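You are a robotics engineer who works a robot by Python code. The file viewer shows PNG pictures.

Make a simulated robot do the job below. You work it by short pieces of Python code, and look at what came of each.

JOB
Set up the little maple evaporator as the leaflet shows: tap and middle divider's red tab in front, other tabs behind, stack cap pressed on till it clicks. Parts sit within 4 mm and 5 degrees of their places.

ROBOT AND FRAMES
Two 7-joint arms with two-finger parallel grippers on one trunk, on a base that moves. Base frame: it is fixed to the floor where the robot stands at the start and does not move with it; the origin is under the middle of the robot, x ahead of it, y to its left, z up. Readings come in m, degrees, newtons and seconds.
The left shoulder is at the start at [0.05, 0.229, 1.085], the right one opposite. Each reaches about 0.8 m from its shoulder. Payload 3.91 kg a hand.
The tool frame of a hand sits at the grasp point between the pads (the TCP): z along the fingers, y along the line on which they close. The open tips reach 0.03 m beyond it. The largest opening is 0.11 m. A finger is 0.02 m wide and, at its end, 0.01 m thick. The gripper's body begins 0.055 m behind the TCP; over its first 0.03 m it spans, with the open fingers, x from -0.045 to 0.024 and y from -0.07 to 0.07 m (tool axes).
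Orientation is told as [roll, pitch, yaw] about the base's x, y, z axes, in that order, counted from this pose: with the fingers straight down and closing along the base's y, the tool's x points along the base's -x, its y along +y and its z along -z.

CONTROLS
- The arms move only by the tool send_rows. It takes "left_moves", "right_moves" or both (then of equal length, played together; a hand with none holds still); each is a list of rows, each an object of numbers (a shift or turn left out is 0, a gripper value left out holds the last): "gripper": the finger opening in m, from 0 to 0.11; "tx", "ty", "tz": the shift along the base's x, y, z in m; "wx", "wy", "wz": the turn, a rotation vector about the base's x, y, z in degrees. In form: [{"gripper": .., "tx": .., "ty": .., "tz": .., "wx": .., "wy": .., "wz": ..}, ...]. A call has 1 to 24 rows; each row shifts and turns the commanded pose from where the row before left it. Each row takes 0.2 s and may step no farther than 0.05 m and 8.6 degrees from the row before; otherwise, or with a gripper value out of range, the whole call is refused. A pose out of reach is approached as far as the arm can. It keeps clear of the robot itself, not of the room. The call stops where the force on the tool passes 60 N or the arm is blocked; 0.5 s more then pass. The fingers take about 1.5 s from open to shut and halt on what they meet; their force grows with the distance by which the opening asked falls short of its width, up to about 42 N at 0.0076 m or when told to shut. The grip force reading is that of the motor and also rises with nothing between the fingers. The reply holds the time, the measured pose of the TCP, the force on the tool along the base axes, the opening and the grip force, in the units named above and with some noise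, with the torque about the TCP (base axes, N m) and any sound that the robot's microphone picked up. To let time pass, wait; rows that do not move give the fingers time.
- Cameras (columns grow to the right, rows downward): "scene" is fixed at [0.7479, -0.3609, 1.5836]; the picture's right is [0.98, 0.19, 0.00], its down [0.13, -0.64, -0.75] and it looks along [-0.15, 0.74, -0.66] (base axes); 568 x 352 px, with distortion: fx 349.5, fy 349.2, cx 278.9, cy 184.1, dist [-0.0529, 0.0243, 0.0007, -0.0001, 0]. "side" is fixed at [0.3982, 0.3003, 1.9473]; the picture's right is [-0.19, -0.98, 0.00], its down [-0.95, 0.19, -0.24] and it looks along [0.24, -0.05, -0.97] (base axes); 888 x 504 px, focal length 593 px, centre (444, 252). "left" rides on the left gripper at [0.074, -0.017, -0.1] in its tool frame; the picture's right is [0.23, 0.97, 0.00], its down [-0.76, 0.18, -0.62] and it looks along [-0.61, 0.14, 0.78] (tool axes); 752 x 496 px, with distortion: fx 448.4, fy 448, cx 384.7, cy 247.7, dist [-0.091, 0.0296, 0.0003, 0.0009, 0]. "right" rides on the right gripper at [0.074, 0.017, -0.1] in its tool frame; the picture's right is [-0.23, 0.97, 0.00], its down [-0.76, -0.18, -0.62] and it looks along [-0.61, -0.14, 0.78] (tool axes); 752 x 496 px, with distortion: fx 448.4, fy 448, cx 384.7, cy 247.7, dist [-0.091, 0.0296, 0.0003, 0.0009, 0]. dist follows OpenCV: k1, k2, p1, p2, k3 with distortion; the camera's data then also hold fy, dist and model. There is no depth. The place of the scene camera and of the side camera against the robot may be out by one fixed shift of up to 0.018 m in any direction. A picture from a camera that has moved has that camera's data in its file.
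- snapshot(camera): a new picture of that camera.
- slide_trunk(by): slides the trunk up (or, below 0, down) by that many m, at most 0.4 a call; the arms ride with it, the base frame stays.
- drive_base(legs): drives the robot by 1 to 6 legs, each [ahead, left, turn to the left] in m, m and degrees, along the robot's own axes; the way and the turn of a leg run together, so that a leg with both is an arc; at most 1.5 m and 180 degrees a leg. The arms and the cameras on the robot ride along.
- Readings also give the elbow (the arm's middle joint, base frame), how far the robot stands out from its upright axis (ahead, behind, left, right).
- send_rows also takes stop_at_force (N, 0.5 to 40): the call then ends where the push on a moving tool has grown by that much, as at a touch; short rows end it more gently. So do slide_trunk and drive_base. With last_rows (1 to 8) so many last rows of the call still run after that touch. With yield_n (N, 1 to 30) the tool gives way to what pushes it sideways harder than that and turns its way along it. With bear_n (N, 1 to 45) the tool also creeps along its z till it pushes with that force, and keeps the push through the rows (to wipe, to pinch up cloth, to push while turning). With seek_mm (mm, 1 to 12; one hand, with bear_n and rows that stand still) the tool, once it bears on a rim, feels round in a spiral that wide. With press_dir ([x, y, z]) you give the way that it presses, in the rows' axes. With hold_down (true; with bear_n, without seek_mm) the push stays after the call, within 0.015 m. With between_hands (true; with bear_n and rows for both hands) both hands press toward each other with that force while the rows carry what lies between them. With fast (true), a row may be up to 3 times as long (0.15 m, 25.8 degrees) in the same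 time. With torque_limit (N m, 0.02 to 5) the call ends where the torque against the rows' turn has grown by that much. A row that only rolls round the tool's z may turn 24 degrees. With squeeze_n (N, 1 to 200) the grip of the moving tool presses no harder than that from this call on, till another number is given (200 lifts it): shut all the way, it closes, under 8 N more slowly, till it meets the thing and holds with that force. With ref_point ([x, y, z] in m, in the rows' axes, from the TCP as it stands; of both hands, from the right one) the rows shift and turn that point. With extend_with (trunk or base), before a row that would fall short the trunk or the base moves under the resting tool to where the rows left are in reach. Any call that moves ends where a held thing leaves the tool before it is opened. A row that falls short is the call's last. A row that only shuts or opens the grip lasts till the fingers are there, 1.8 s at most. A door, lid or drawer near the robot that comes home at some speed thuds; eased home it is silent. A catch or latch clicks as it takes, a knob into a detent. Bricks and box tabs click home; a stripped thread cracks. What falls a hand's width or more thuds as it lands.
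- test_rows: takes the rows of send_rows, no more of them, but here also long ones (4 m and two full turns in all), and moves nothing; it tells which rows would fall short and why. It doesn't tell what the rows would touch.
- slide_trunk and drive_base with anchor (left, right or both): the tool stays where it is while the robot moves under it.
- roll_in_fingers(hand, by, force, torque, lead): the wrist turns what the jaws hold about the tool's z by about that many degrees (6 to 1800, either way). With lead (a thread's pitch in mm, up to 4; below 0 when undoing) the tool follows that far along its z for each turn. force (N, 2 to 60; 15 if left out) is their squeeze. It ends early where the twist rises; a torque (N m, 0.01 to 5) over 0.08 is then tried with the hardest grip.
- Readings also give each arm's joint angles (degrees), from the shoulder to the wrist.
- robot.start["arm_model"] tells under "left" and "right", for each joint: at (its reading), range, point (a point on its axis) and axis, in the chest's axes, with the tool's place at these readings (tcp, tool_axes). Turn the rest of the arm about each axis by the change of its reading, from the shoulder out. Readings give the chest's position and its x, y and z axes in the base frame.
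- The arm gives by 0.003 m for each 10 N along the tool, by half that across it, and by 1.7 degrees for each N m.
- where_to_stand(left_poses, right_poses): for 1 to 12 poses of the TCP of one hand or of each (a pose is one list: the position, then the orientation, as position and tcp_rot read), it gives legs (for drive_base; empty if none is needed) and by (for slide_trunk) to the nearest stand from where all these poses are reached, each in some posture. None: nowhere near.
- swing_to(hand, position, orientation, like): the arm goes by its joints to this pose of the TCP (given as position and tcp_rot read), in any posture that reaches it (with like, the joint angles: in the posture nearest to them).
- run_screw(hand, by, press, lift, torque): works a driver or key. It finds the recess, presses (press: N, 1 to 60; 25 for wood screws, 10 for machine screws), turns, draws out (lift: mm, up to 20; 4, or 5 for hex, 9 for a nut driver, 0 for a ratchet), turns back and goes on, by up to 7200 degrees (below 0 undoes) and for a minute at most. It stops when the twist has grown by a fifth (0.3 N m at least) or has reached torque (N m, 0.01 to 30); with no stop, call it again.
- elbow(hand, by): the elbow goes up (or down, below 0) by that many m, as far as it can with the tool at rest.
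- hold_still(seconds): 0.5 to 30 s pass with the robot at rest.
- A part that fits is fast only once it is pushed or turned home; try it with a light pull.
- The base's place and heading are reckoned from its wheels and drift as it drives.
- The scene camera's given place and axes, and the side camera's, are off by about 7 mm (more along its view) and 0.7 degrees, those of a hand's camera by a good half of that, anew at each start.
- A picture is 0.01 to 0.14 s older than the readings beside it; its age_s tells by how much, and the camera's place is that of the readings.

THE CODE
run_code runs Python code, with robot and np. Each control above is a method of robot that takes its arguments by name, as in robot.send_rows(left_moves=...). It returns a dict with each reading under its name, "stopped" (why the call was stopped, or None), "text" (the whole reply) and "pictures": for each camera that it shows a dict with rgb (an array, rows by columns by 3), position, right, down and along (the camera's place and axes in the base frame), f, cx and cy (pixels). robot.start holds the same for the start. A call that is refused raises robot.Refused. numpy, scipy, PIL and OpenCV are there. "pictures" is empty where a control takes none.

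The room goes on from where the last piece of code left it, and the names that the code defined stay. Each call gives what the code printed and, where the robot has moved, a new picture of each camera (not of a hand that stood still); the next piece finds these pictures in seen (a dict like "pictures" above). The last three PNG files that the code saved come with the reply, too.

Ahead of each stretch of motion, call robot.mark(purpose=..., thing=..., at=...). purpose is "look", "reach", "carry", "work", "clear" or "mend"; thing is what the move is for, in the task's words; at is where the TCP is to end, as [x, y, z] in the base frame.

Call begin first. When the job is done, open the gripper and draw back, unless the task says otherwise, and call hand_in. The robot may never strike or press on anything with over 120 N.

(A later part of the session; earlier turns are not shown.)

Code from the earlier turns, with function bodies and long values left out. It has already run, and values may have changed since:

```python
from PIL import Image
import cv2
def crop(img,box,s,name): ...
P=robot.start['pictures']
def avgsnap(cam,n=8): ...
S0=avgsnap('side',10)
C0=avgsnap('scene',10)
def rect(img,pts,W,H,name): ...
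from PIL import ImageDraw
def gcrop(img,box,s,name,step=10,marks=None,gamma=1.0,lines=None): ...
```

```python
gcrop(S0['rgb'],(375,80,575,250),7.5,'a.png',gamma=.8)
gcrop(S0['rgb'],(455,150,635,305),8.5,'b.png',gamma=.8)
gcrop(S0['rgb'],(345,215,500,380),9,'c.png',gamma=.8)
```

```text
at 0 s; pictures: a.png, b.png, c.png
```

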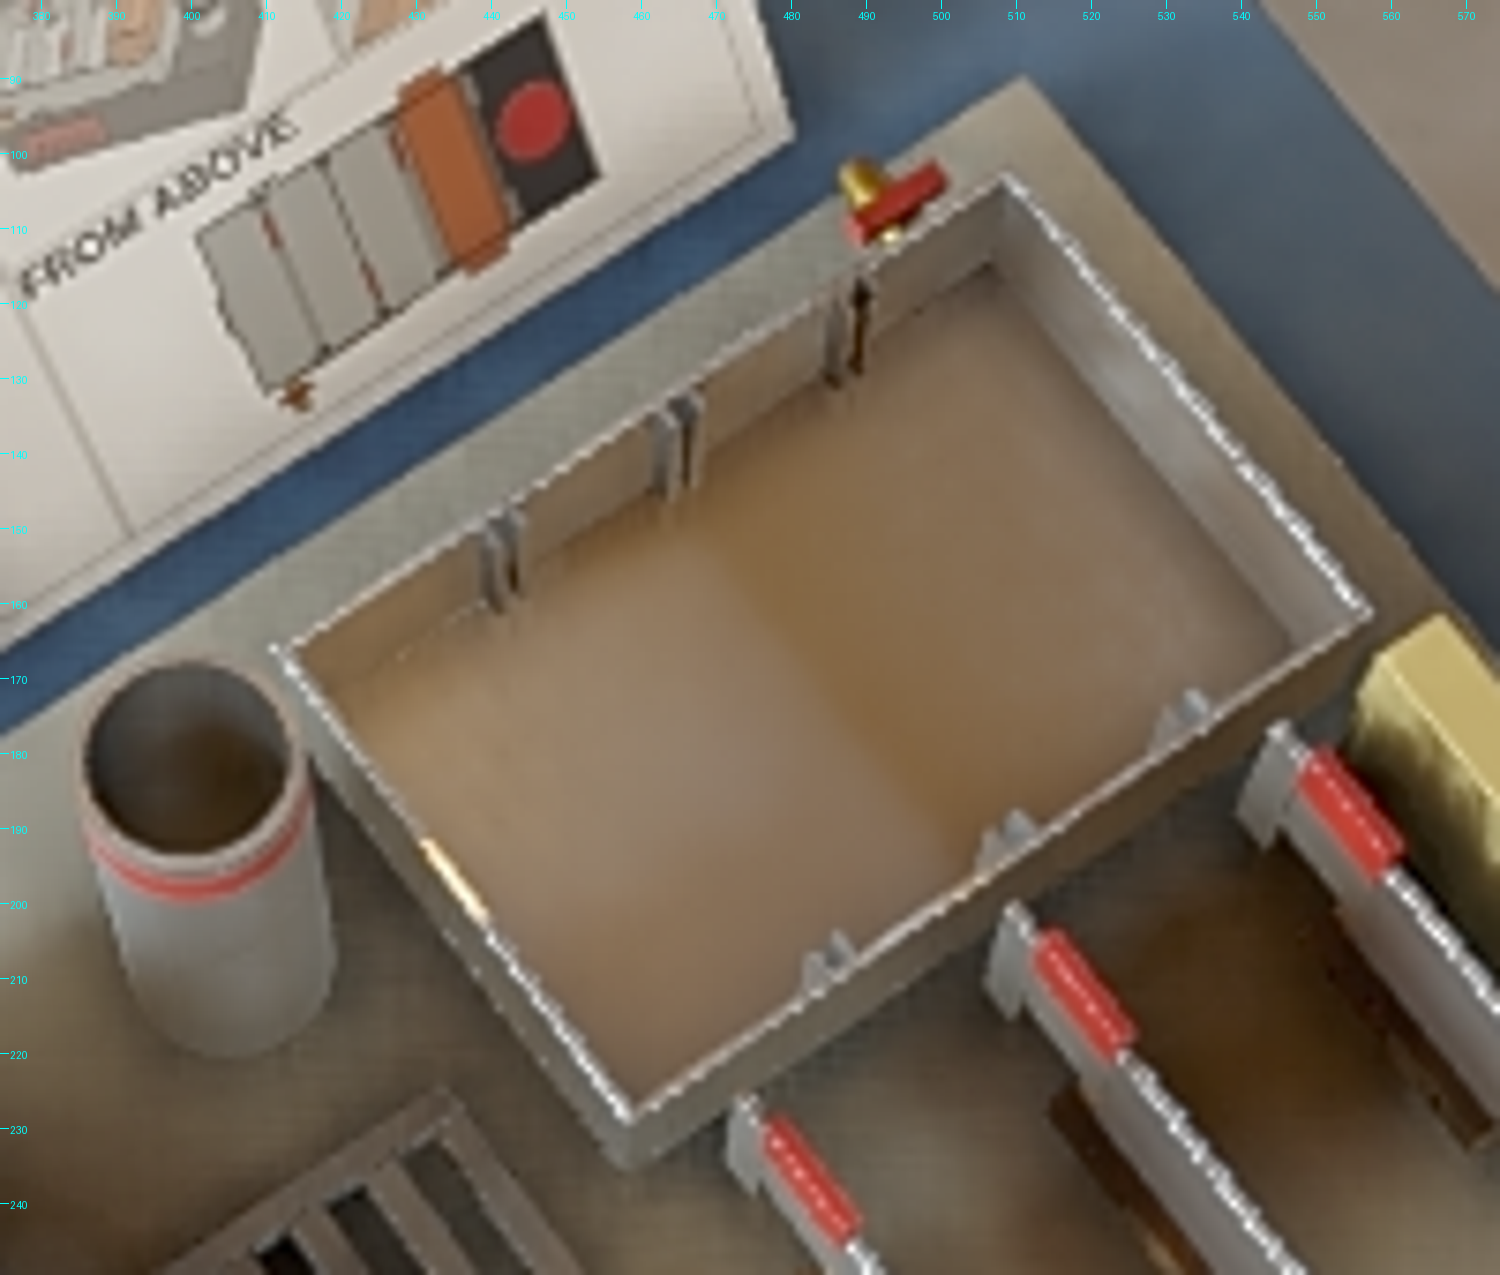

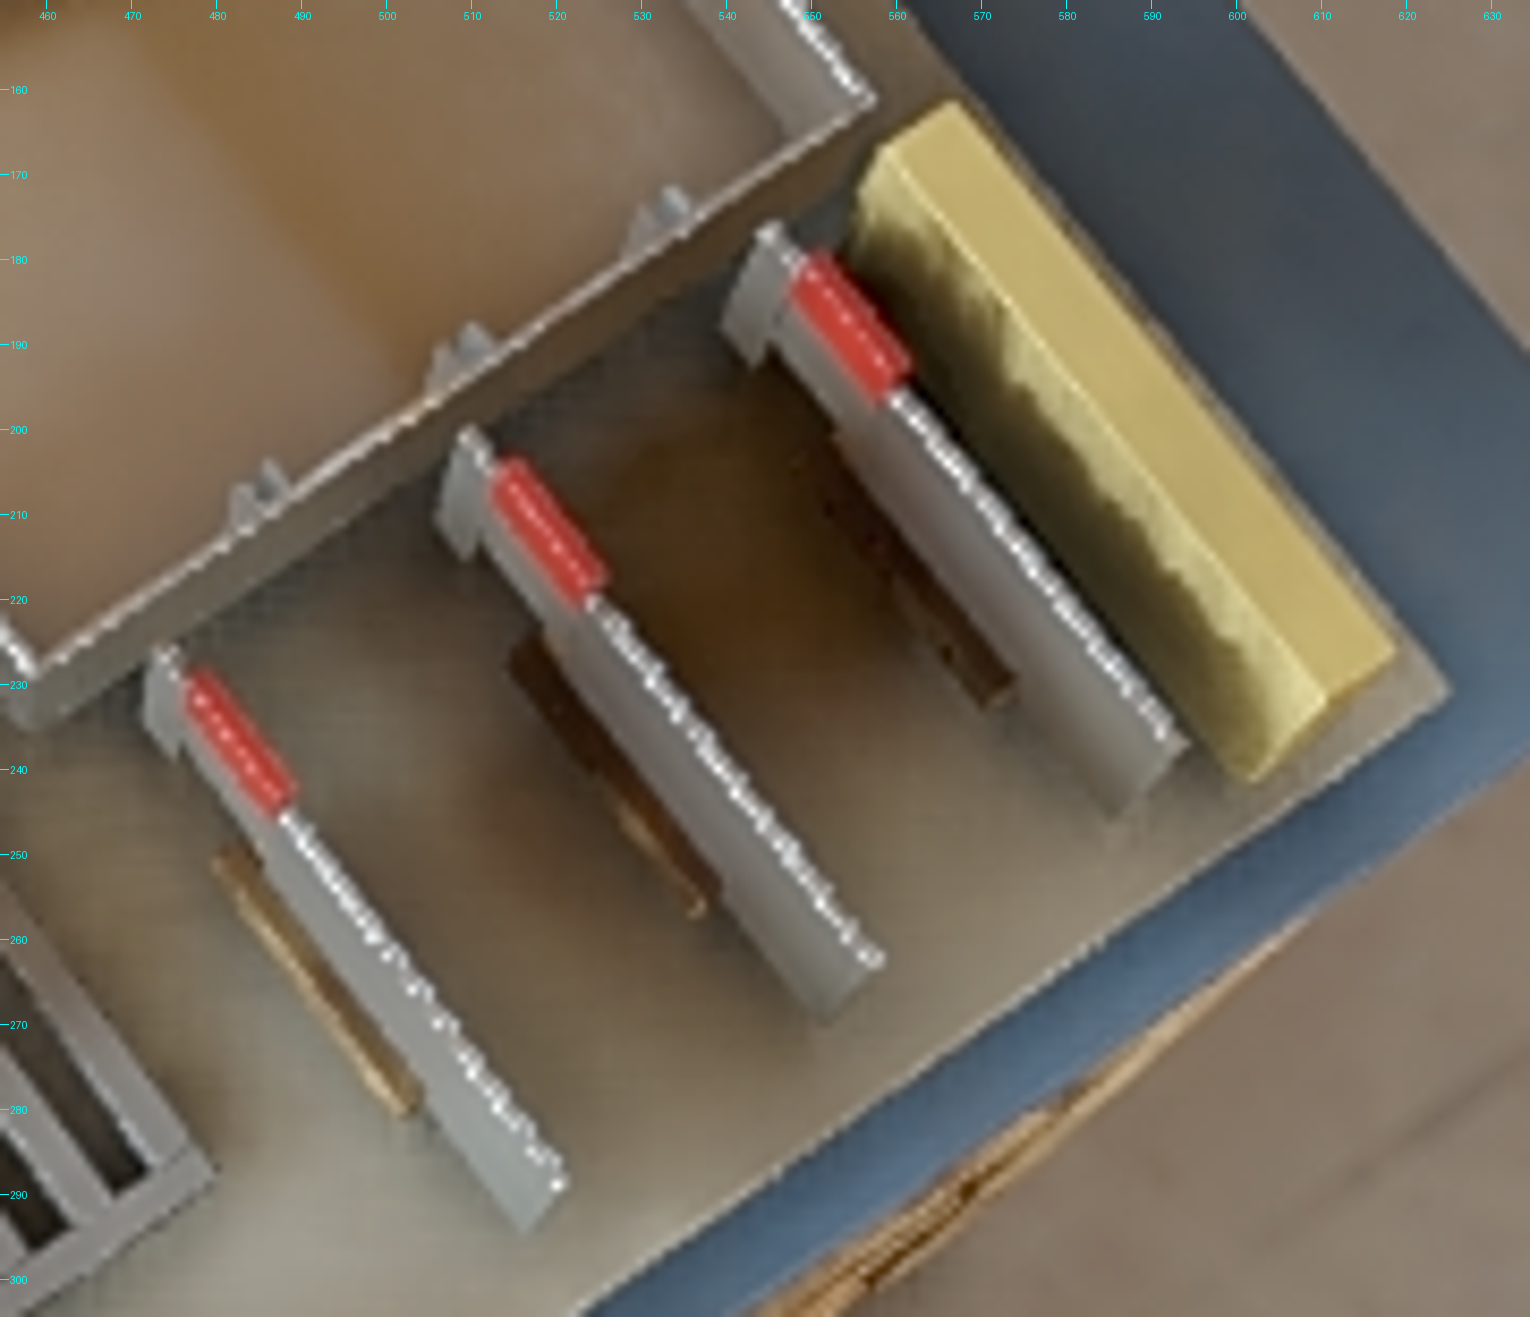

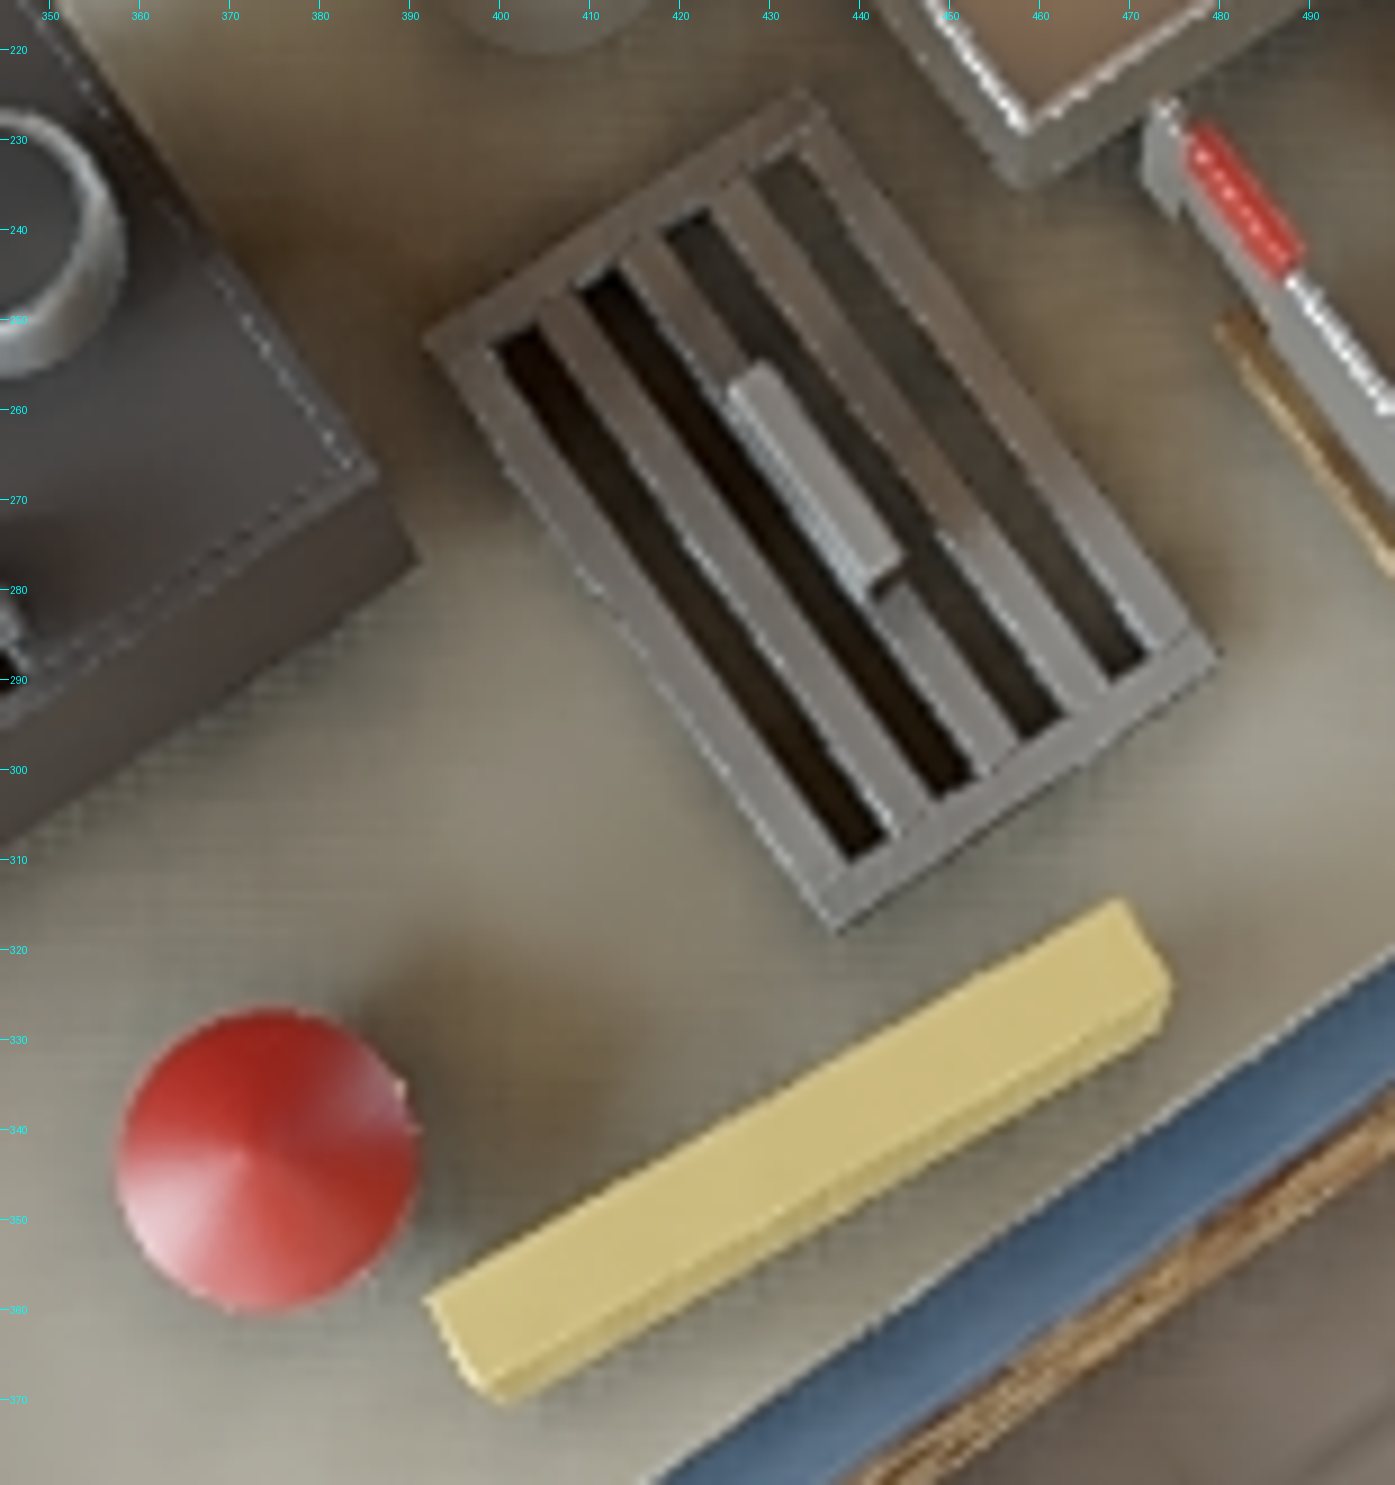

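```python
L0=avgsnap('left',4); R0=avgsnap('right',4)
gcrop(S0['rgb'],(180,355,300,480),10,'a.png',gamma=.8)
gcrop(L0['rgb'],(130,200,752,420),2.5,'b.png',step=20,gamma=.8)
gcrop(S0['rgb'],(460,330,888,504),3.5,'c.png',step=20,gamma=.8)
```

```text
at 0 s; pictures: a.png, b.png, c.png
```

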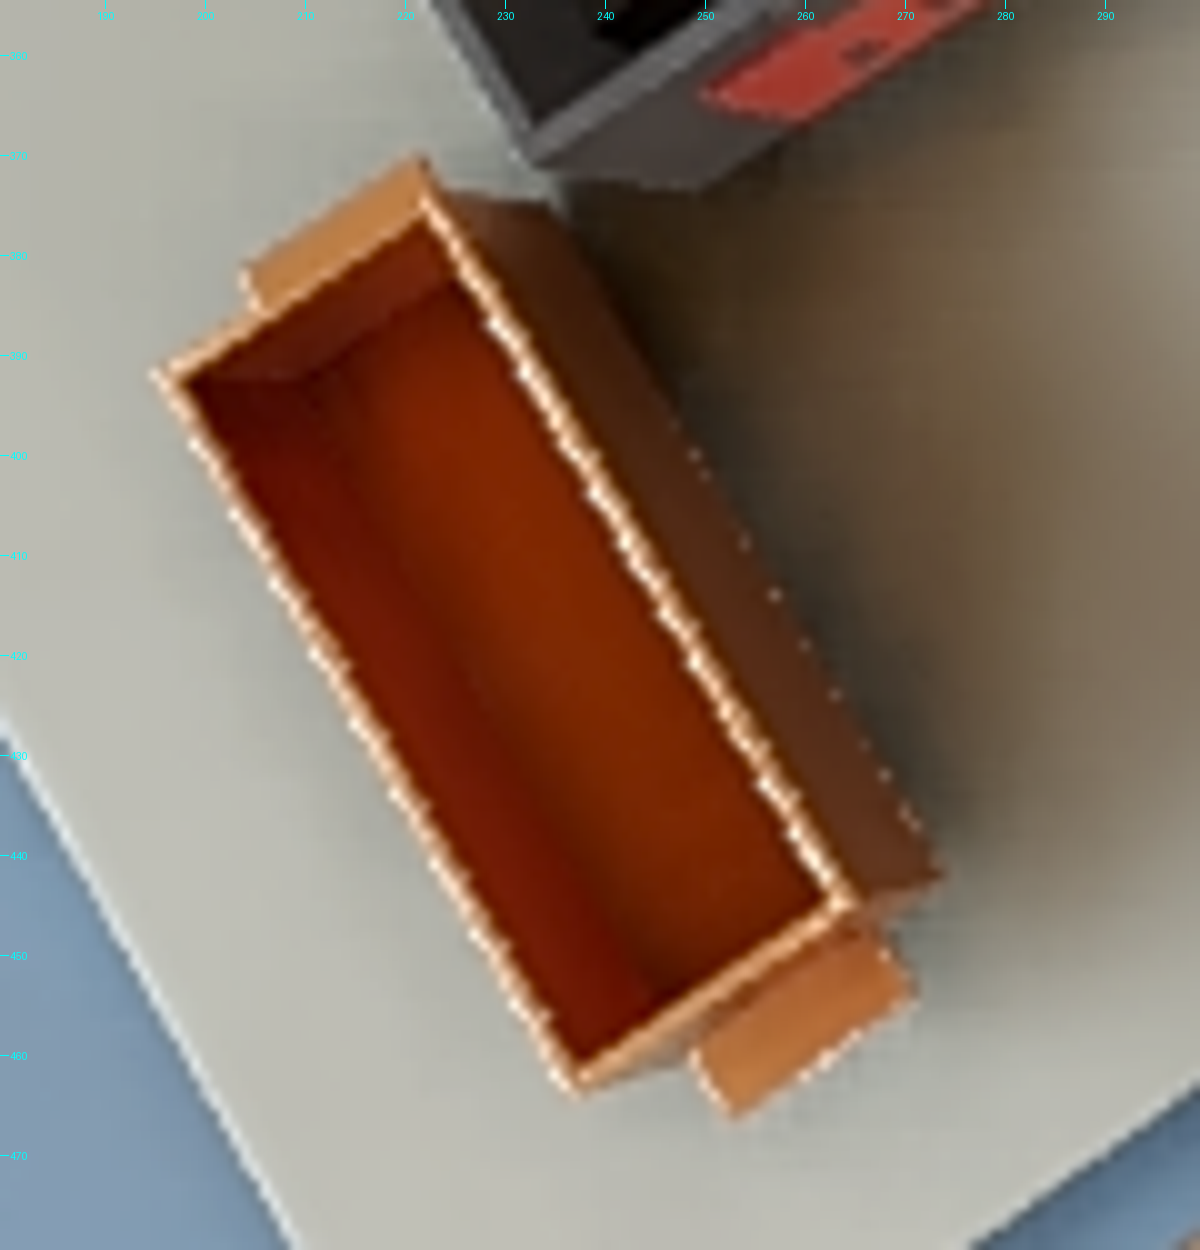

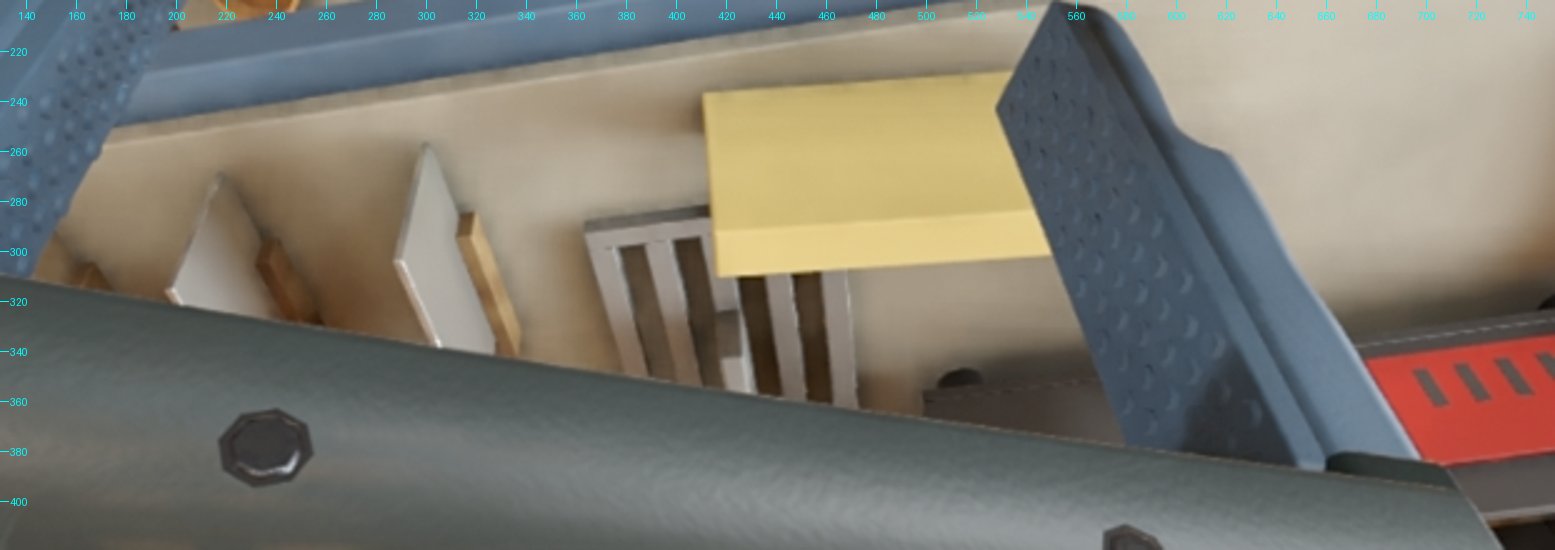

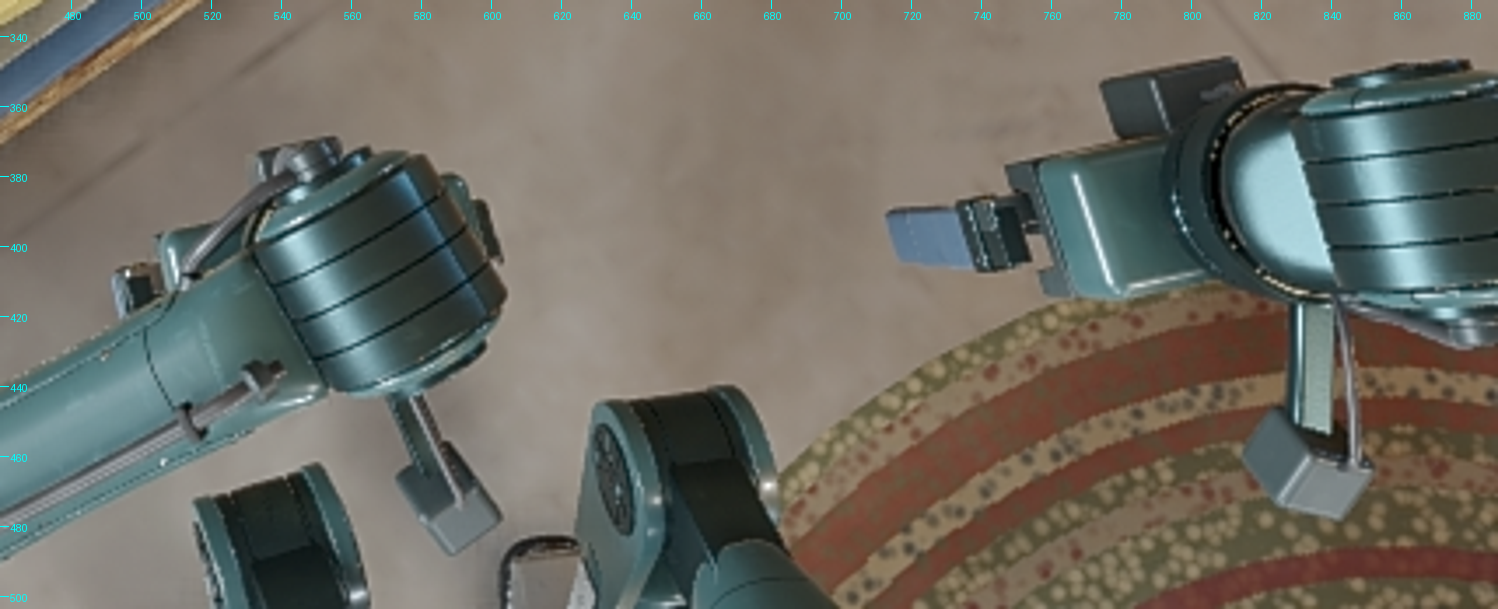

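```python
from scipy.spatial.transform import Rotation as Rot
from scipy.optimize import least_squares
np.set_printoptions(precision=4,suppress=True,linewidth=160)
def camR(c):
    M=np.array([c['right'],c['down'],c['along']],float); U,_,Vt=np.linalg.svd(M); return U@Vt
def Kd(c):
    return np.array([[c['f'],0,c['cx']],[0,c.get('fy',c['f']),c['cy']],[0,0,1.]]), np.array(c.get('dist',np.zeros(5)),float)
def proj(c,X):
    X=np.atleast_2d(np.array(X,float)); K,d=Kd(c)
    Y=(X-c['position'])@camR(c).T
    x=Y[:,0]/Y[:,2]; y=Y[:,1]/Y[:,2]; r2=x*x+y*y
    k=1+d[0]*r2+d[1]*r2*r2
    xd=x*k+2*d[2]*x*y+d[3]*(r2+2*x*x); yd=y*k+d[2]*(r2+2*y*y)+2*d[3]*x*y
    return np.c_[K[0,0]*xd+K[0,2],K[1,1]*yd+K[1,2]]
def ray(c,uv):
    K,d=Kd(c)
    p=cv2.undistortPointsIter(np.array([[uv]],float),K,d,None,None,(3,50,1e-10))[0,0]
    v=camR(c).T@np.array([p[0],p[1],1]); return np.array(c['position'],float),v/np.linalg.norm(v)
def onz(c,uv,z):
    o,v=ray(c,uv); return o+v*(z-o[2])/v[2]
def tri(obs):
    A=np.zeros((3,3));b=np.zeros(3)
    for c,uv in obs:
        o,v=ray(c,uv); M=np.eye(3)-np.outer(v,v); A+=M;b+=M@o
    X=np.linalg.solve(A,b)
    return X,[np.round(proj(c,X)[0]-uv,1) for c,uv in obs]
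def px(box,s,x,y): return (box[0]+x/s-.5, box[1]+y/s-.5)
ca=lambda x,y:px((220,105),10,x,y); cb=lambda x,y:px((230,195),8,x,y)
sf=lambda x,y:px((180,190),7,x,y); sp=lambda x,y:px((375,80),7.5,x,y); sd=lambda x,y:px((455,150),8.5,x,y); sg=lambda x,y:px((345,215),9,x,y); so=lambda x,y:px((180,355),10,x,y)
lb=lambda x,y:px((130,200),2.5,x,y)
pts={
'fb_FR':(sf(1449,542),ca(692,733),None),
'fb_BR':(sf(1116,64),ca(1211,660),None),
'fb_BL':(sf(58,750),ca(903,138),None),
'fb_FL':(sf(373,1271),ca(485,180),None),
'fb_FRb':(sf(1481,610),ca(692,958),lb(922,390)),
'collar':(sf(1141,346),ca(927,540),None),
'stack':(sp(190,757),ca(1184,800),None),
'cap':(sg(256,1158),ca(352,738),None),
'pan_FL':(sp(628,1118),cb(577,287),None),
'pan_BL':(sp(277,651),cb(1010,207),None),
'pan_BR':(sp(1007,177),cb(1335,808),None),
'pan_FR':(sp(1369,611),cb(812,927),None),
'd1_F':(sd(563,1188),cb(97,405),lb(399,262)),
'd2_F':(sd(880,964),cb(136,630),lb(171,293)),
'd3_F':(sd(1182,746),cb(180,886),None),
'd1_B':(sd(160,650),cb(563,326),None),
'd2_B':(sd(467,430),cb(632,540),None),
'd3_B':(sd(767,225),cb(717,779),None),
'd1_Fb':(sd(527,1234),cb(112,528),lb(427,143)),
'b2_FL':(sd(1324,702),cb(159,971),None),
'b2_FR':(sd(1397,651),cb(169,1046),None),
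'b2_BR':(sd(951,98),cb(767,915),None),
'b2_BL':(sd(881,148),cb(744,855),None),
'b1_BR':(sg(1120,897),ca(222,1075),lb(718,277)),
'b1_FR':(sg(1174,978),ca(143,1080),lb(716,231)),
'b1_BL':(sg(424,1300),ca(196,706),None),
'b1_FRb':(sg(1163,1027),ca(167,1258),lb(703,93)),
'mat_BR':(sp(1024,74),cb(1492,1012),None),
'gr_FL':(sg(836,933),cb(190,157),None),
}
for k,(a,b,l) in pts.items():
    X,e=tri([(S0,a),(C0,b)]); print(k,X,e, '' if l is None else (tri([(S0,a),(L0,l)]),tri([(C0,b),(L0,l)])))
```

```text
fb_FR [0.6308 0.3543 0.9758] [array([-1. , -1.6]), array([-1.1,  0.3])] 
fb_BR [0.7666 0.4143 0.9748] [array([-0.9, -1.8]), array([-1.2,  0.4])] 
fb_BL [0.6462 0.6885 0.9699] [array([-0.8, -1.4]), array([-0.7,  0.3])] 
fb_FL [0.5113 0.6281 0.9727] [array([-1.4, -2.3]), array([-1.3,  0.4])] 
fb_FRb [0.6318 0.3541 0.8919] [array([-1.1, -1.8]), array([-1.3,  0.4])] ((array([0.6215, 0.3567, 0.9075]), [array([-2.3,  2.3]), array([-5.6,  1.7])]), (array([0.6348, 0.368 , 0.8881]), [array([ 0.6, -1.8]), array([-3.7, -4. ])]))
collar [0.6852 0.4159 1.0034] [array([-1. , -1.8]), array([-1.1,  0.4])] 
stack [0.7625 0.3046 1.0163] [array([-0.8, -1.6]), array([-1.1,  0.4])] 
cap [0.5185 0.4048 0.9138] [array([-1.6, -2.4]), array([-1.6,  0.4])] 
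pan_FL [0.6877 0.2188 0.9253] [array([-1. , -1.7]), array([-1.4,  0.4])] 
pan_BL [0.8203 0.279  0.9259] [array([-0.6, -1.3]), array([-1. ,  0.3])] 
pan_BR [0.9109 0.0751 0.9267] [array([-0.7, -1.7]), array([-1.6,  0.5])] 
pan_FR [0.7781 0.0144 0.9284] [array([-0.9, -1.6]), array([-1.6,  0.5])] 
d1_F [0.5565 0.136  0.9365] [array([-1.4, -1.8]), array([-1.7,  0.4])] ((array([0.5494, 0.1467, 0.9504]), [array([-5.6,  1.9]), array([-13.6,   0.5])]), (array([0.5608, 0.1502, 0.9307]), [array([ 1.9, -2.4]), array([-5.7, -6.8])]))
d2_F [0.5889 0.0616 0.9378] [array([-1.3, -1.7]), array([-1.6,  0.4])] ((array([0.5851, 0.0741, 0.9452]), [array([-7. ,  0.8]), array([-15.8,  -1.2])]), (array([0.5938, 0.0763, 0.9302]), [array([ 2.5, -2.7]), array([-6.3, -7.2])]))
d3_F [ 0.6208 -0.0109  0.9393] [array([-1. , -1.3]), array([-1.4,  0.4])] 
d1_B [0.6855 0.1928 0.9355] [array([-1.4, -2.4]), array([-2. ,  0.5])] 
d2_B [0.7182 0.1186 0.9366] [array([-0.9, -1.4]), array([-1.3,  0.4])] 
d3_B [0.75   0.0461 0.9386] [array([-0.9, -1.4]), array([-1.4,  0.4])] 
d1_Fb [0.5571 0.136  0.8772] [array([-1.3, -1.7]), array([-1.5,  0.4])] ((array([0.5495, 0.1471, 0.8946]), [array([-5.2,  2. ]), array([-11.9,   0.5])]), (array([0.5615, 0.1503, 0.8702]), [array([ 1.9, -2.2]), array([-5.1, -6.2])]))
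b2_FL [ 0.6227 -0.039   0.9482] [array([-1.2, -1.5]), array([-1.7,  0.4])] 
b2_FR [ 0.6301 -0.0569  0.948 ] [array([-1.1, -1.3]), array([-1.6,  0.4])] 
b2_BR [0.7664 0.0037 0.9495] [array([-0.8, -1.4]), array([-1.4,  0.4])] 
b2_BL [0.7592 0.0204 0.9471] [array([-0.8, -1.4]), array([-1.4,  0.4])] 
b1_BR [0.5303 0.2332 0.9452] [array([-1.3, -1.8]), array([-1.4,  0.3])] ((array([0.5212, 0.2396, 0.9638]), [array([-3.5,  2.7]), array([-10.1,   2.4])]), (array([0.5333, 0.2471, 0.9417]), [array([ 1.3, -2.3]), array([-5.8, -6.8])]))
b1_FR [0.5124 0.2262 0.9471] [array([-1.1, -1.4]), array([-1.1,  0.3])] ((array([0.5042, 0.2335, 0.964 ]), [array([-3.9,  3. ]), array([-11.5,   2.8])]), (array([0.5141, 0.241 , 0.9421]), [array([ 1.3, -2.3]), array([-6.1, -7.1])]))
b1_BL [0.4822 0.3752 0.9447] [array([-1.4, -2. ]), array([-1.4,  0.3])] 
b1_FRb [0.5119 0.2258 0.8793] [array([-1.4, -1.9]), array([-1.5,  0.4])] ((array([0.502 , 0.2326, 0.9046]), [array([-3.3,  2.7]), array([-9.3,  2.5])]), (array([0.5153, 0.2407, 0.8732]), [array([ 1.5, -2.1]), array([-5., -6.])]))
mat_BR [0.9629 0.053  0.8777] [array([-0.5, -1.2]), array([-1.2,  0.3])] 
gr_FL [0.5429 0.2866 0.8856] [array([-1.5, -2.2]), array([-1.7,  0.4])]
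at 0 s; pictures: none, as the robot has not moved
```

```python
TH=np.radians(23.9)
def T(X,th=None):
    th=TH if th is None else th
    X=np.array(X,float); c,s=np.cos(th),np.sin(th)
    return np.stack([c*X[...,0]+s*X[...,1],-s*X[...,0]+c*X[...,1],X[...,2]],-1)
more={
'floor_BL':(sf(212,805),ca(890,340)),
'railB_L_back':(sf(227,873),ca(826,291)),
'railB_L_front':(sf(248,903),ca(799,294)),
'railF_L_back':(sf(405,1132),ca(603,315)),
'bridge_B':(sf(672,417),ca(1038,455)),
'guideL_a':(sf(132,941),ca(750,110)),
'guideL_b':(sf(220,1085),ca(641,118)),
'guideB1_L':(sf(203,606),ca(963,170)),
'guideB2_L':(sf(673,303),ca(1088,388)),
'pre_FL':(so(575,1090),ca(112,216)),
'pre_FR':(so(847,906),ca(121,288)),
'pre_FRb':(so(945,877),ca(132,420)),
'pre_lugR':(so(918,990),ca(82,365)),
'pre_lugL':(so(735,1119),ca(73,307)),
'gr_h_FR':(sg(905,556),cb(356,196)),
'gr_h_BR':(sg(765,358),cb(500,174)),
'gr_BL':(sg(421,341),cb(600,100)),
}
for k,(a,b) in more.items():
    X,e=tri([(S0,a),(C0,b)]); print(k,T(X),e)
for k,(a,b,l) in pts.items():
    X,e=tri([(S0,a),(C0,b)]); print(k,T(X))
print('leg foot',T(onz(R0,(404,76),0)),T(onz(L0,(235,46),0)),T(onz(R0,(416,68),0)))
for z in (0.1,0.15,0.2,0.25):
    print(z,onz(S0,(650,440),z),onz(S0,(535,465),z),onz(C0,(158,315),z))
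print(tri([(S0,(635,465)),(C0,(137,320))]))
print('table edge',T(onz(S0,(658,222),.872)),T(onz(S0,(270,502),.872)))
gcrop(C0['rgb'],(0,70,230,352),5,'a.png',gamma=.7)
gcrop(R0['rgb'],(380,0,752,340),3.5,'b.png',step=20,gamma=.7)
```

```text
floor_BL [0.8669 0.363  0.8902] [array([-1.1, -1.9]), array([-1.1,  0.4])]
railB_L_back [0.8416 0.3628 0.9144] [array([-1.3, -2.2]), array([-1.2,  0.4])]
railB_L_front [0.8317 0.3621 0.915 ] [array([-1.3, -2.2]), array([-1.2,  0.4])]
railF_L_back [0.7597 0.3577 0.9194] [array([-1.5, -2.5]), array([-1.4,  0.4])]
bridge_B [0.8655 0.2072 0.9482] [array([-1.2, -2.2]), array([-1.3,  0.5])]
guideL_a [0.8154 0.3716 0.9851] [array([-1.1, -1.8]), array([-1. ,  0.3])]
guideL_b [0.7758 0.3709 0.987 ] [array([-1.6, -2.7]), array([-1.4,  0.5])]
guideB1_L [0.8746 0.3187 0.985 ] [array([-0.9, -1.5]), array([-0.8,  0.3])]
guideB2_L [0.874 0.189 0.985] [array([-0.7, -1.3]), array([-0.8,  0.3])]
pre_FL [0.6013 0.4483 0.9268] [array([-1.7, -2.7]), array([-1.4,  0.3])]
pre_FR [0.5993 0.3965 0.9295] [array([-1.5, -2.3]), array([-1.3,  0.3])]
pre_FRb [0.5989 0.3952 0.8756] [array([-1.2, -1.9]), array([-1.1,  0.2])]
pre_lugR [0.5839 0.403  0.896 ] [array([-1.3, -2. ]), array([-1.1,  0.2])]
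pre_lugL [0.5843 0.4383 0.8976] [array([-1.5, -2.2]), array([-1.2,  0.3])]
gr_h_FR [ 0.6618 -0.0106  0.9094] [array([-1. , -1.5]), array([-1.2,  0.3])]
gr_h_BR [ 0.7109 -0.0111  0.909 ] [array([-0.9, -1.4]), array([-1.1,  0.3])]
gr_BL [0.7611 0.0414 0.8816] [array([-1. , -1.7]), array([-1.2,  0.4])]
fb_FR [0.7202 0.0684 0.9758]
fb_BR [0.8687 0.0682 0.9748]
fb_BL [0.8697 0.3677 0.9699]
fb_FL [0.7219 0.3671 0.9727]
fb_FRb [0.721  0.0678 0.8919]
collar [0.795  0.1026 1.0034]
stack [ 0.8205 -0.0304  1.0163]
cap [0.638  0.16   0.9138]
pan_FL [ 0.7174 -0.0785  0.9253]
pan_BL [ 0.863  -0.0772  0.9259]
pan_BR [ 0.8633 -0.3004  0.9267]
pan_FR [ 0.7173 -0.3021  0.9284]
d1_F [ 0.5639 -0.1012  0.9365]
d2_F [ 0.5633 -0.1822  0.9378]
d3_F [ 0.5631 -0.2615  0.9393]
d1_B [ 0.7048 -0.1015  0.9355]
d2_B [ 0.7046 -0.1825  0.9366]
d3_B [ 0.7044 -0.2618  0.9386]
d1_Fb [ 0.5645 -0.1014  0.8772]
b2_FL [ 0.5535 -0.288   0.9482]
b2_FR [ 0.553  -0.3073  0.948 ]
b2_BR [ 0.7022 -0.3071  0.9495]
b2_BL [ 0.7023 -0.2889  0.9471]
b1_BR [ 0.5793 -0.0016  0.9452]
b1_FR [ 0.5601 -0.0008  0.9471]
b1_BL [0.5928 0.1477 0.9447]
b1_FRb [ 0.5595 -0.0009  0.8793]
mat_BR [ 0.9018 -0.3417  0.8777]
gr_FL [0.6125 0.042  0.8856]
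leg foot [ 0.5403 -0.3793  0.    ] [ 0.5527 -0.391   0.    ] [ 0.5421 -0.3408  0.    ]
0.1 [ 0.1622 -0.2782  0.1   ] [0.1602 0.0739 0.1   ] [0.0527 0.3147 0.1   ]
0.15 [ 0.1686 -0.2625  0.15  ] [0.1667 0.0801 0.15  ] [0.0762 0.2919 0.15  ]
0.2 [ 0.175  -0.2469  0.2   ] [0.1731 0.0862 0.2   ] [0.0996 0.2692 0.2   ]
0.25 [ 0.1814 -0.2312  0.25  ] [0.1796 0.0923 0.25  ] [0.123  0.2464 0.25  ]
(array([ 0.2495, -0.0132,  0.7298]), [array([-19.3, -21.5]), array([-21. ,   2.2])])
table edge [ 0.5185 -0.4051  0.872 ] [0.5165 0.4517 0.872 ]
at 0 s; pictures: a.png, b.png
```

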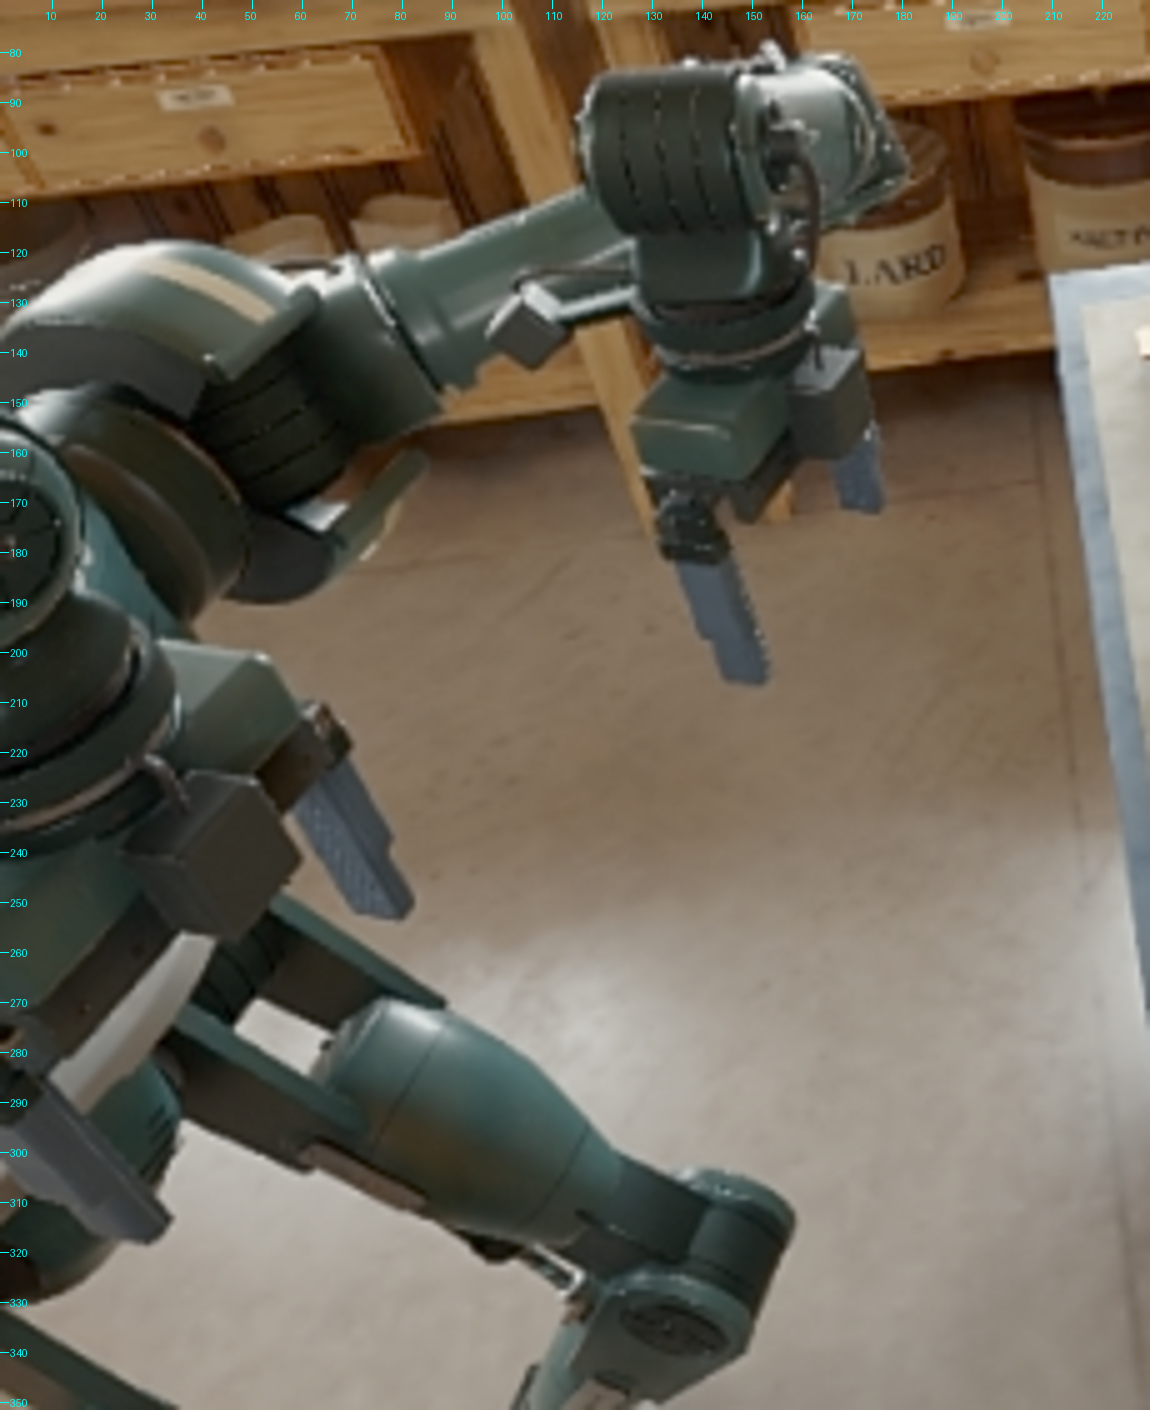

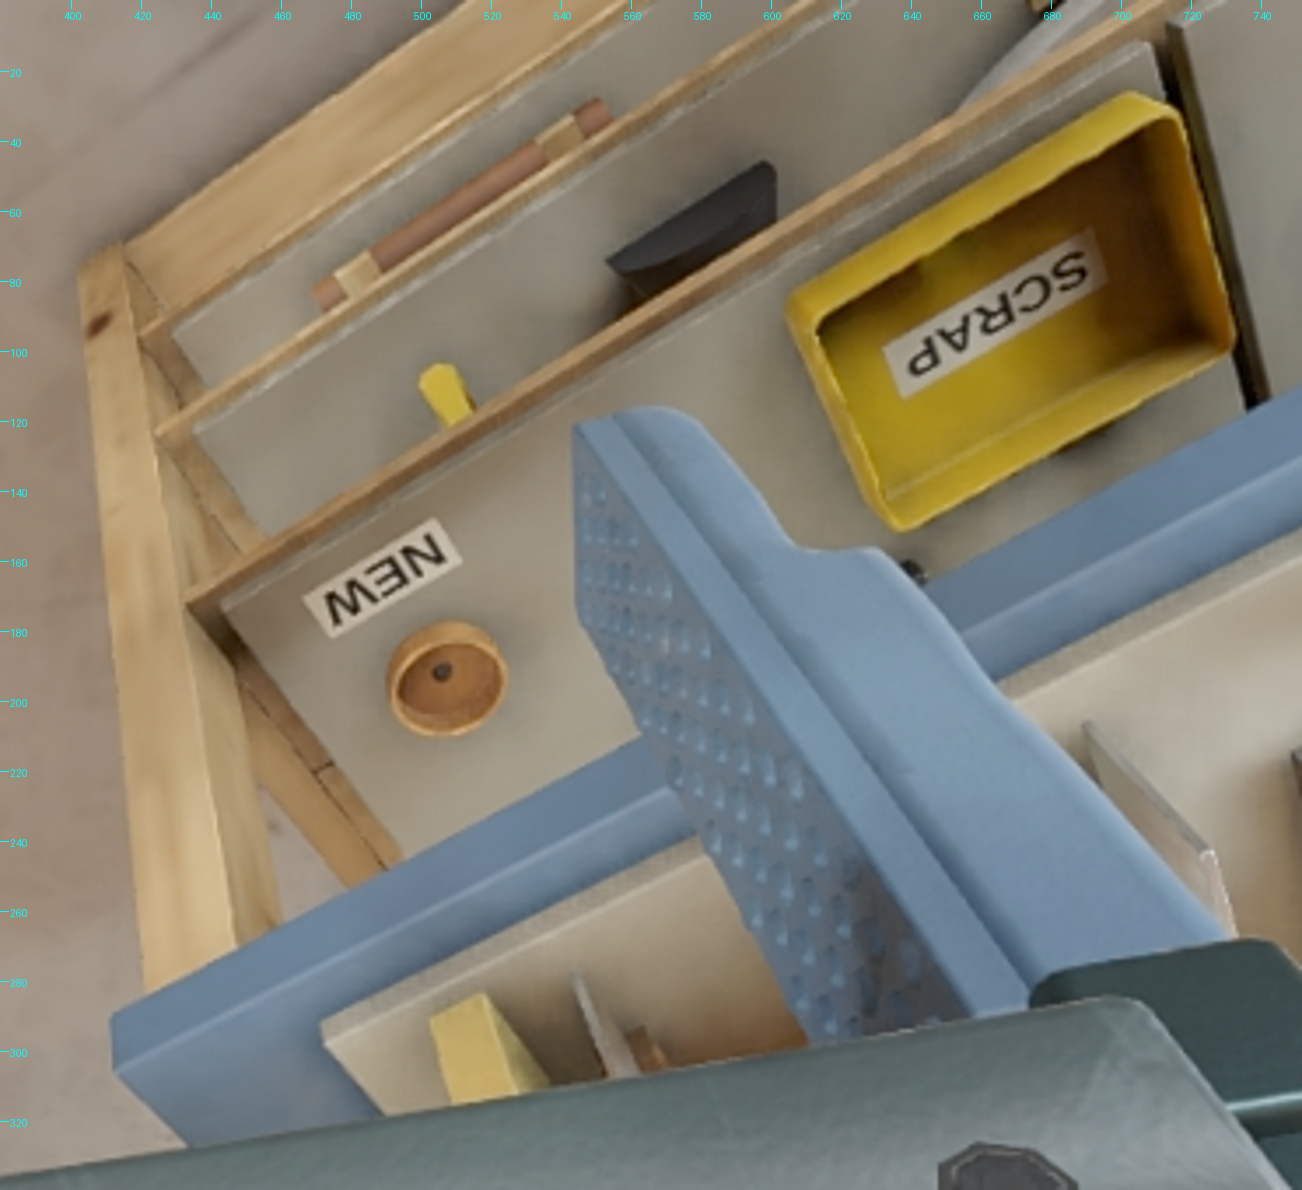

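```python
print('knee',tri([(S0,(553,484)),(C0,(137,335))]), tri([(S0,(548,464)),(C0,(149,335))]))
AM=robot.start['arm_model']
def fk(hand,q):
    m=AM[hand]; R=np.eye(3); t=np.zeros(3); P=[]
    for i in range(7):
        p=np.array(m['point'][i]); a=np.array(m['axis'][i]); a=a/np.linalg.norm(a)
        P.append(R@p+t)
        Ri=Rot.from_rotvec(a*np.radians(q[i]-m['at'][i])).as_matrix()
        t=t+R@(p-Ri@p); R=R@Ri
    return R@np.array(m['tcp'])+t, R@np.array(m['tool_axes']).T, np.array(P)
targets={'b1':(0.576,0.065,0.965),'rear':(0.855,0.277,1.0),'rear_up':(0.855,0.277,1.09),'b2':(0.63,-0.298,0.965),'grate':(0.686,-0.006,0.92),'grate_in':(0.795,0.287,0.96),
'pan_near':(0.717,-0.19,0.925),'pan_far':(0.863,-0.19,0.925),'pan_rear':(0.868,0.255,1.03),'pan_front':(0.722,0.255,1.03),'div':(0.795,0.31,1.1),'pre':(0.67,0.42,0.94),'stack':(0.82,-0.03,1.0),'stack_on':(0.795,0.10,1.16),'cap':(0.638,0.16,0.92)}
for st in [(0.25,-0.10,1.24),(0.27,-0.10,1.24),(0.29,-0.10,1.25),(0.27,-0.13,1.24)]:
    sh=np.array([st[0]+0.05,st[1]+0.229,st[2]])
    print(st,{k:round(float(np.linalg.norm(np.array(v)+[0,0,.19]-sh)),3) for k,v in targets.items()})
for z in (0.0,0.05,0.1): print('foot',onz(S0,(612,484),z))
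import inspect
print([a for a in dir(robot) if not a.startswith('_')])
for k,p in {'gr_FR':sg(1222,657),'gr_FL':sg(836,933),'gr_BL':sg(421,341),'gr_BR':sg(803,87)}.items(): print(k,T(onz(S0,p,0.885)))
```

```text
knee (array([0.156 , 0.0838, 0.4164]), [array([-2.2, -2.2]), array([-2.2,  0.5])]) (array([0.2045, 0.0867, 0.4317]), [array([-1.9, -2. ]), array([-2. ,  0.5])])
(0.25, -0.1, 1.24) {'b1': 0.296, 'rear': 0.577, 'rear_up': 0.576, 'b2': 0.546, 'grate': 0.429, 'grate_in': 0.527, 'pan_near': 0.54, 'pan_far': 0.659, 'pan_rear': 0.582, 'pan_front': 0.441, 'div': 0.529, 'pre': 0.483, 'stack': 0.546, 'stack_on': 0.508, 'cap': 0.363}
(0.27, -0.1, 1.24) {'b1': 0.277, 'rear': 0.557, 'rear_up': 0.557, 'b2': 0.534, 'grate': 0.411, 'grate_in': 0.509, 'pan_near': 0.524, 'pan_far': 0.642, 'pan_rear': 0.563, 'pan_front': 0.422, 'div': 0.511, 'pre': 0.468, 'stack': 0.527, 'stack_on': 0.488, 'cap': 0.345}
(0.29, -0.1, 1.25) {'b1': 0.262, 'rear': 0.539, 'rear_up': 0.537, 'b2': 0.525, 'grate': 0.397, 'grate_in': 0.492, 'pan_near': 0.512, 'pan_far': 0.627, 'pan_rear': 0.544, 'pan_front': 0.403, 'div': 0.491, 'pre': 0.456, 'stack': 0.509, 'stack_on': 0.467, 'cap': 0.331}
(0.27, -0.13, 1.24) {'b1': 0.272, 'rear': 0.566, 'rear_up': 0.565, 'b2': 0.511, 'grate': 0.402, 'grate_in': 0.519, 'pan_near': 0.507, 'pan_far': 0.628, 'pan_rear': 0.57, 'pan_front': 0.432, 'div': 0.522, 'pre': 0.487, 'stack': 0.519, 'stack_on': 0.488, 'cap': 0.349}
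foot [ 0.0471 -0.1586  0.    ]
foot [ 0.0562 -0.1468  0.05  ]
foot [ 0.0652 -0.135   0.1   ]
['Refused', 'start']
gr_FR [ 0.6086 -0.0539  0.885 ]
gr_FL [0.6077 0.042  0.885 ]
gr_BL [0.7564 0.0419 0.885 ]
gr_BR [ 0.7559 -0.0532  0.885 ]
at 0 s; pictures: none, as the robot has not moved
```

```python
def B(U,th=None):
    th=TH if th is None else th
    return T(U,-th)
robot.mark(purpose='reach',thing='first firebrick (step up to the table)',at=[float(x) for x in B([0.662,0.085,1.245])])
r=robot.slide_trunk(by=0.16); print(r['text'])
r=robot.drive_base(legs=[[0.306,-0.041,23.8]]); print(r['text'])
last=r
```

```text
clock: 2.6
left_position: [0.3713, 0.188, 1.2406]
left_tcp_rot: [-0.1, 0.1, 0.0]
left_wrist_force: [0.0, 0.0, 0.4]
left_moment: [-0.02, 0.01, 0.02]
left_finger_gap: 0.1101
left_finger_force: 0.1
left_joint angles: [101.7, 45.9, -67.1, 111.9, 111.0, -115.2, 72.5]
left_elbow: [0.2733, 0.4389, 1.3006]
right_position: [0.3361, -0.1083, 1.2926]
right_tcp_rot: [0.0, 0.0, -0.2]
right_wrist_force: [-0.5, 0.2, -0.8]
right_moment: [0.06, 0.04, -0.01]
right_finger_gap: 0.1099
right_finger_force: 0.1
right_joint angles: [110.0, 31.3, -66.2, 108.1, -60.4, 115.1, -92.7]
right_elbow: [0.3059, -0.3732, 1.3461]
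trunk travel left (down, up): [-0.465, 0.038]
robot x, y, heading: [-0.0001, -0.0015, 0.3]
stands out: [0.417, 0.295, 0.507, 0.441]
chest position: [-0.0007, 0.0011, 1.2448]
chest axes: [[1.0, 0.0, -0.0002], [0.0, 1.0, 0.0], [0.0002, 0.0, 1.0]]
clock: 9.2
left_position: [0.54, 0.3219, 1.2421]
left_tcp_rot: [0.0, -0.1, 21.2]
left_wrist_force: [0.8, 0.5, 0.0]
left_moment: [0.01, -0.02, 0.0]
left_finger_gap: 0.1101
left_finger_force: 0.0
left_joint angles: [101.8, 45.8, -67.1, 111.8, 111.0, -115.2, 72.5]
left_elbow: [0.3573, 0.5151, 1.2991]
right_position: [0.6145, 0.0326, 1.2939]
right_tcp_rot: [0.0, -0.1, 21.2]
right_wrist_force: [0.6, -0.3, 0.3]
right_moment: [0.03, 0.02, 0.0]
right_finger_gap: 0.1099
right_finger_force: 0.1
right_joint angles: [110.1, 31.3, -66.1, 108.0, -60.4, 115.2, -92.7]
right_elbow: [0.6823, -0.2277, 1.3469]
trunk travel left (down, up): [-0.464, 0.039]
robot x, y, heading: [0.2649, 0.013, 21.2]
stands out: [0.416, 0.295, 0.507, 0.441]
chest position: [0.2619, 0.0115, 1.2448]
chest axes: [[0.9322, 0.3619, 0.0], [-0.3619, 0.9322, 0.0], [0.0, 0.0, 1.0]]
stops so far: 1
stopped in leg 1: the robot was blocked (the scanner: something stands in the base's way); the commanded pose is now the measured one
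at 9 s; pictures: scene, right, left, side
```

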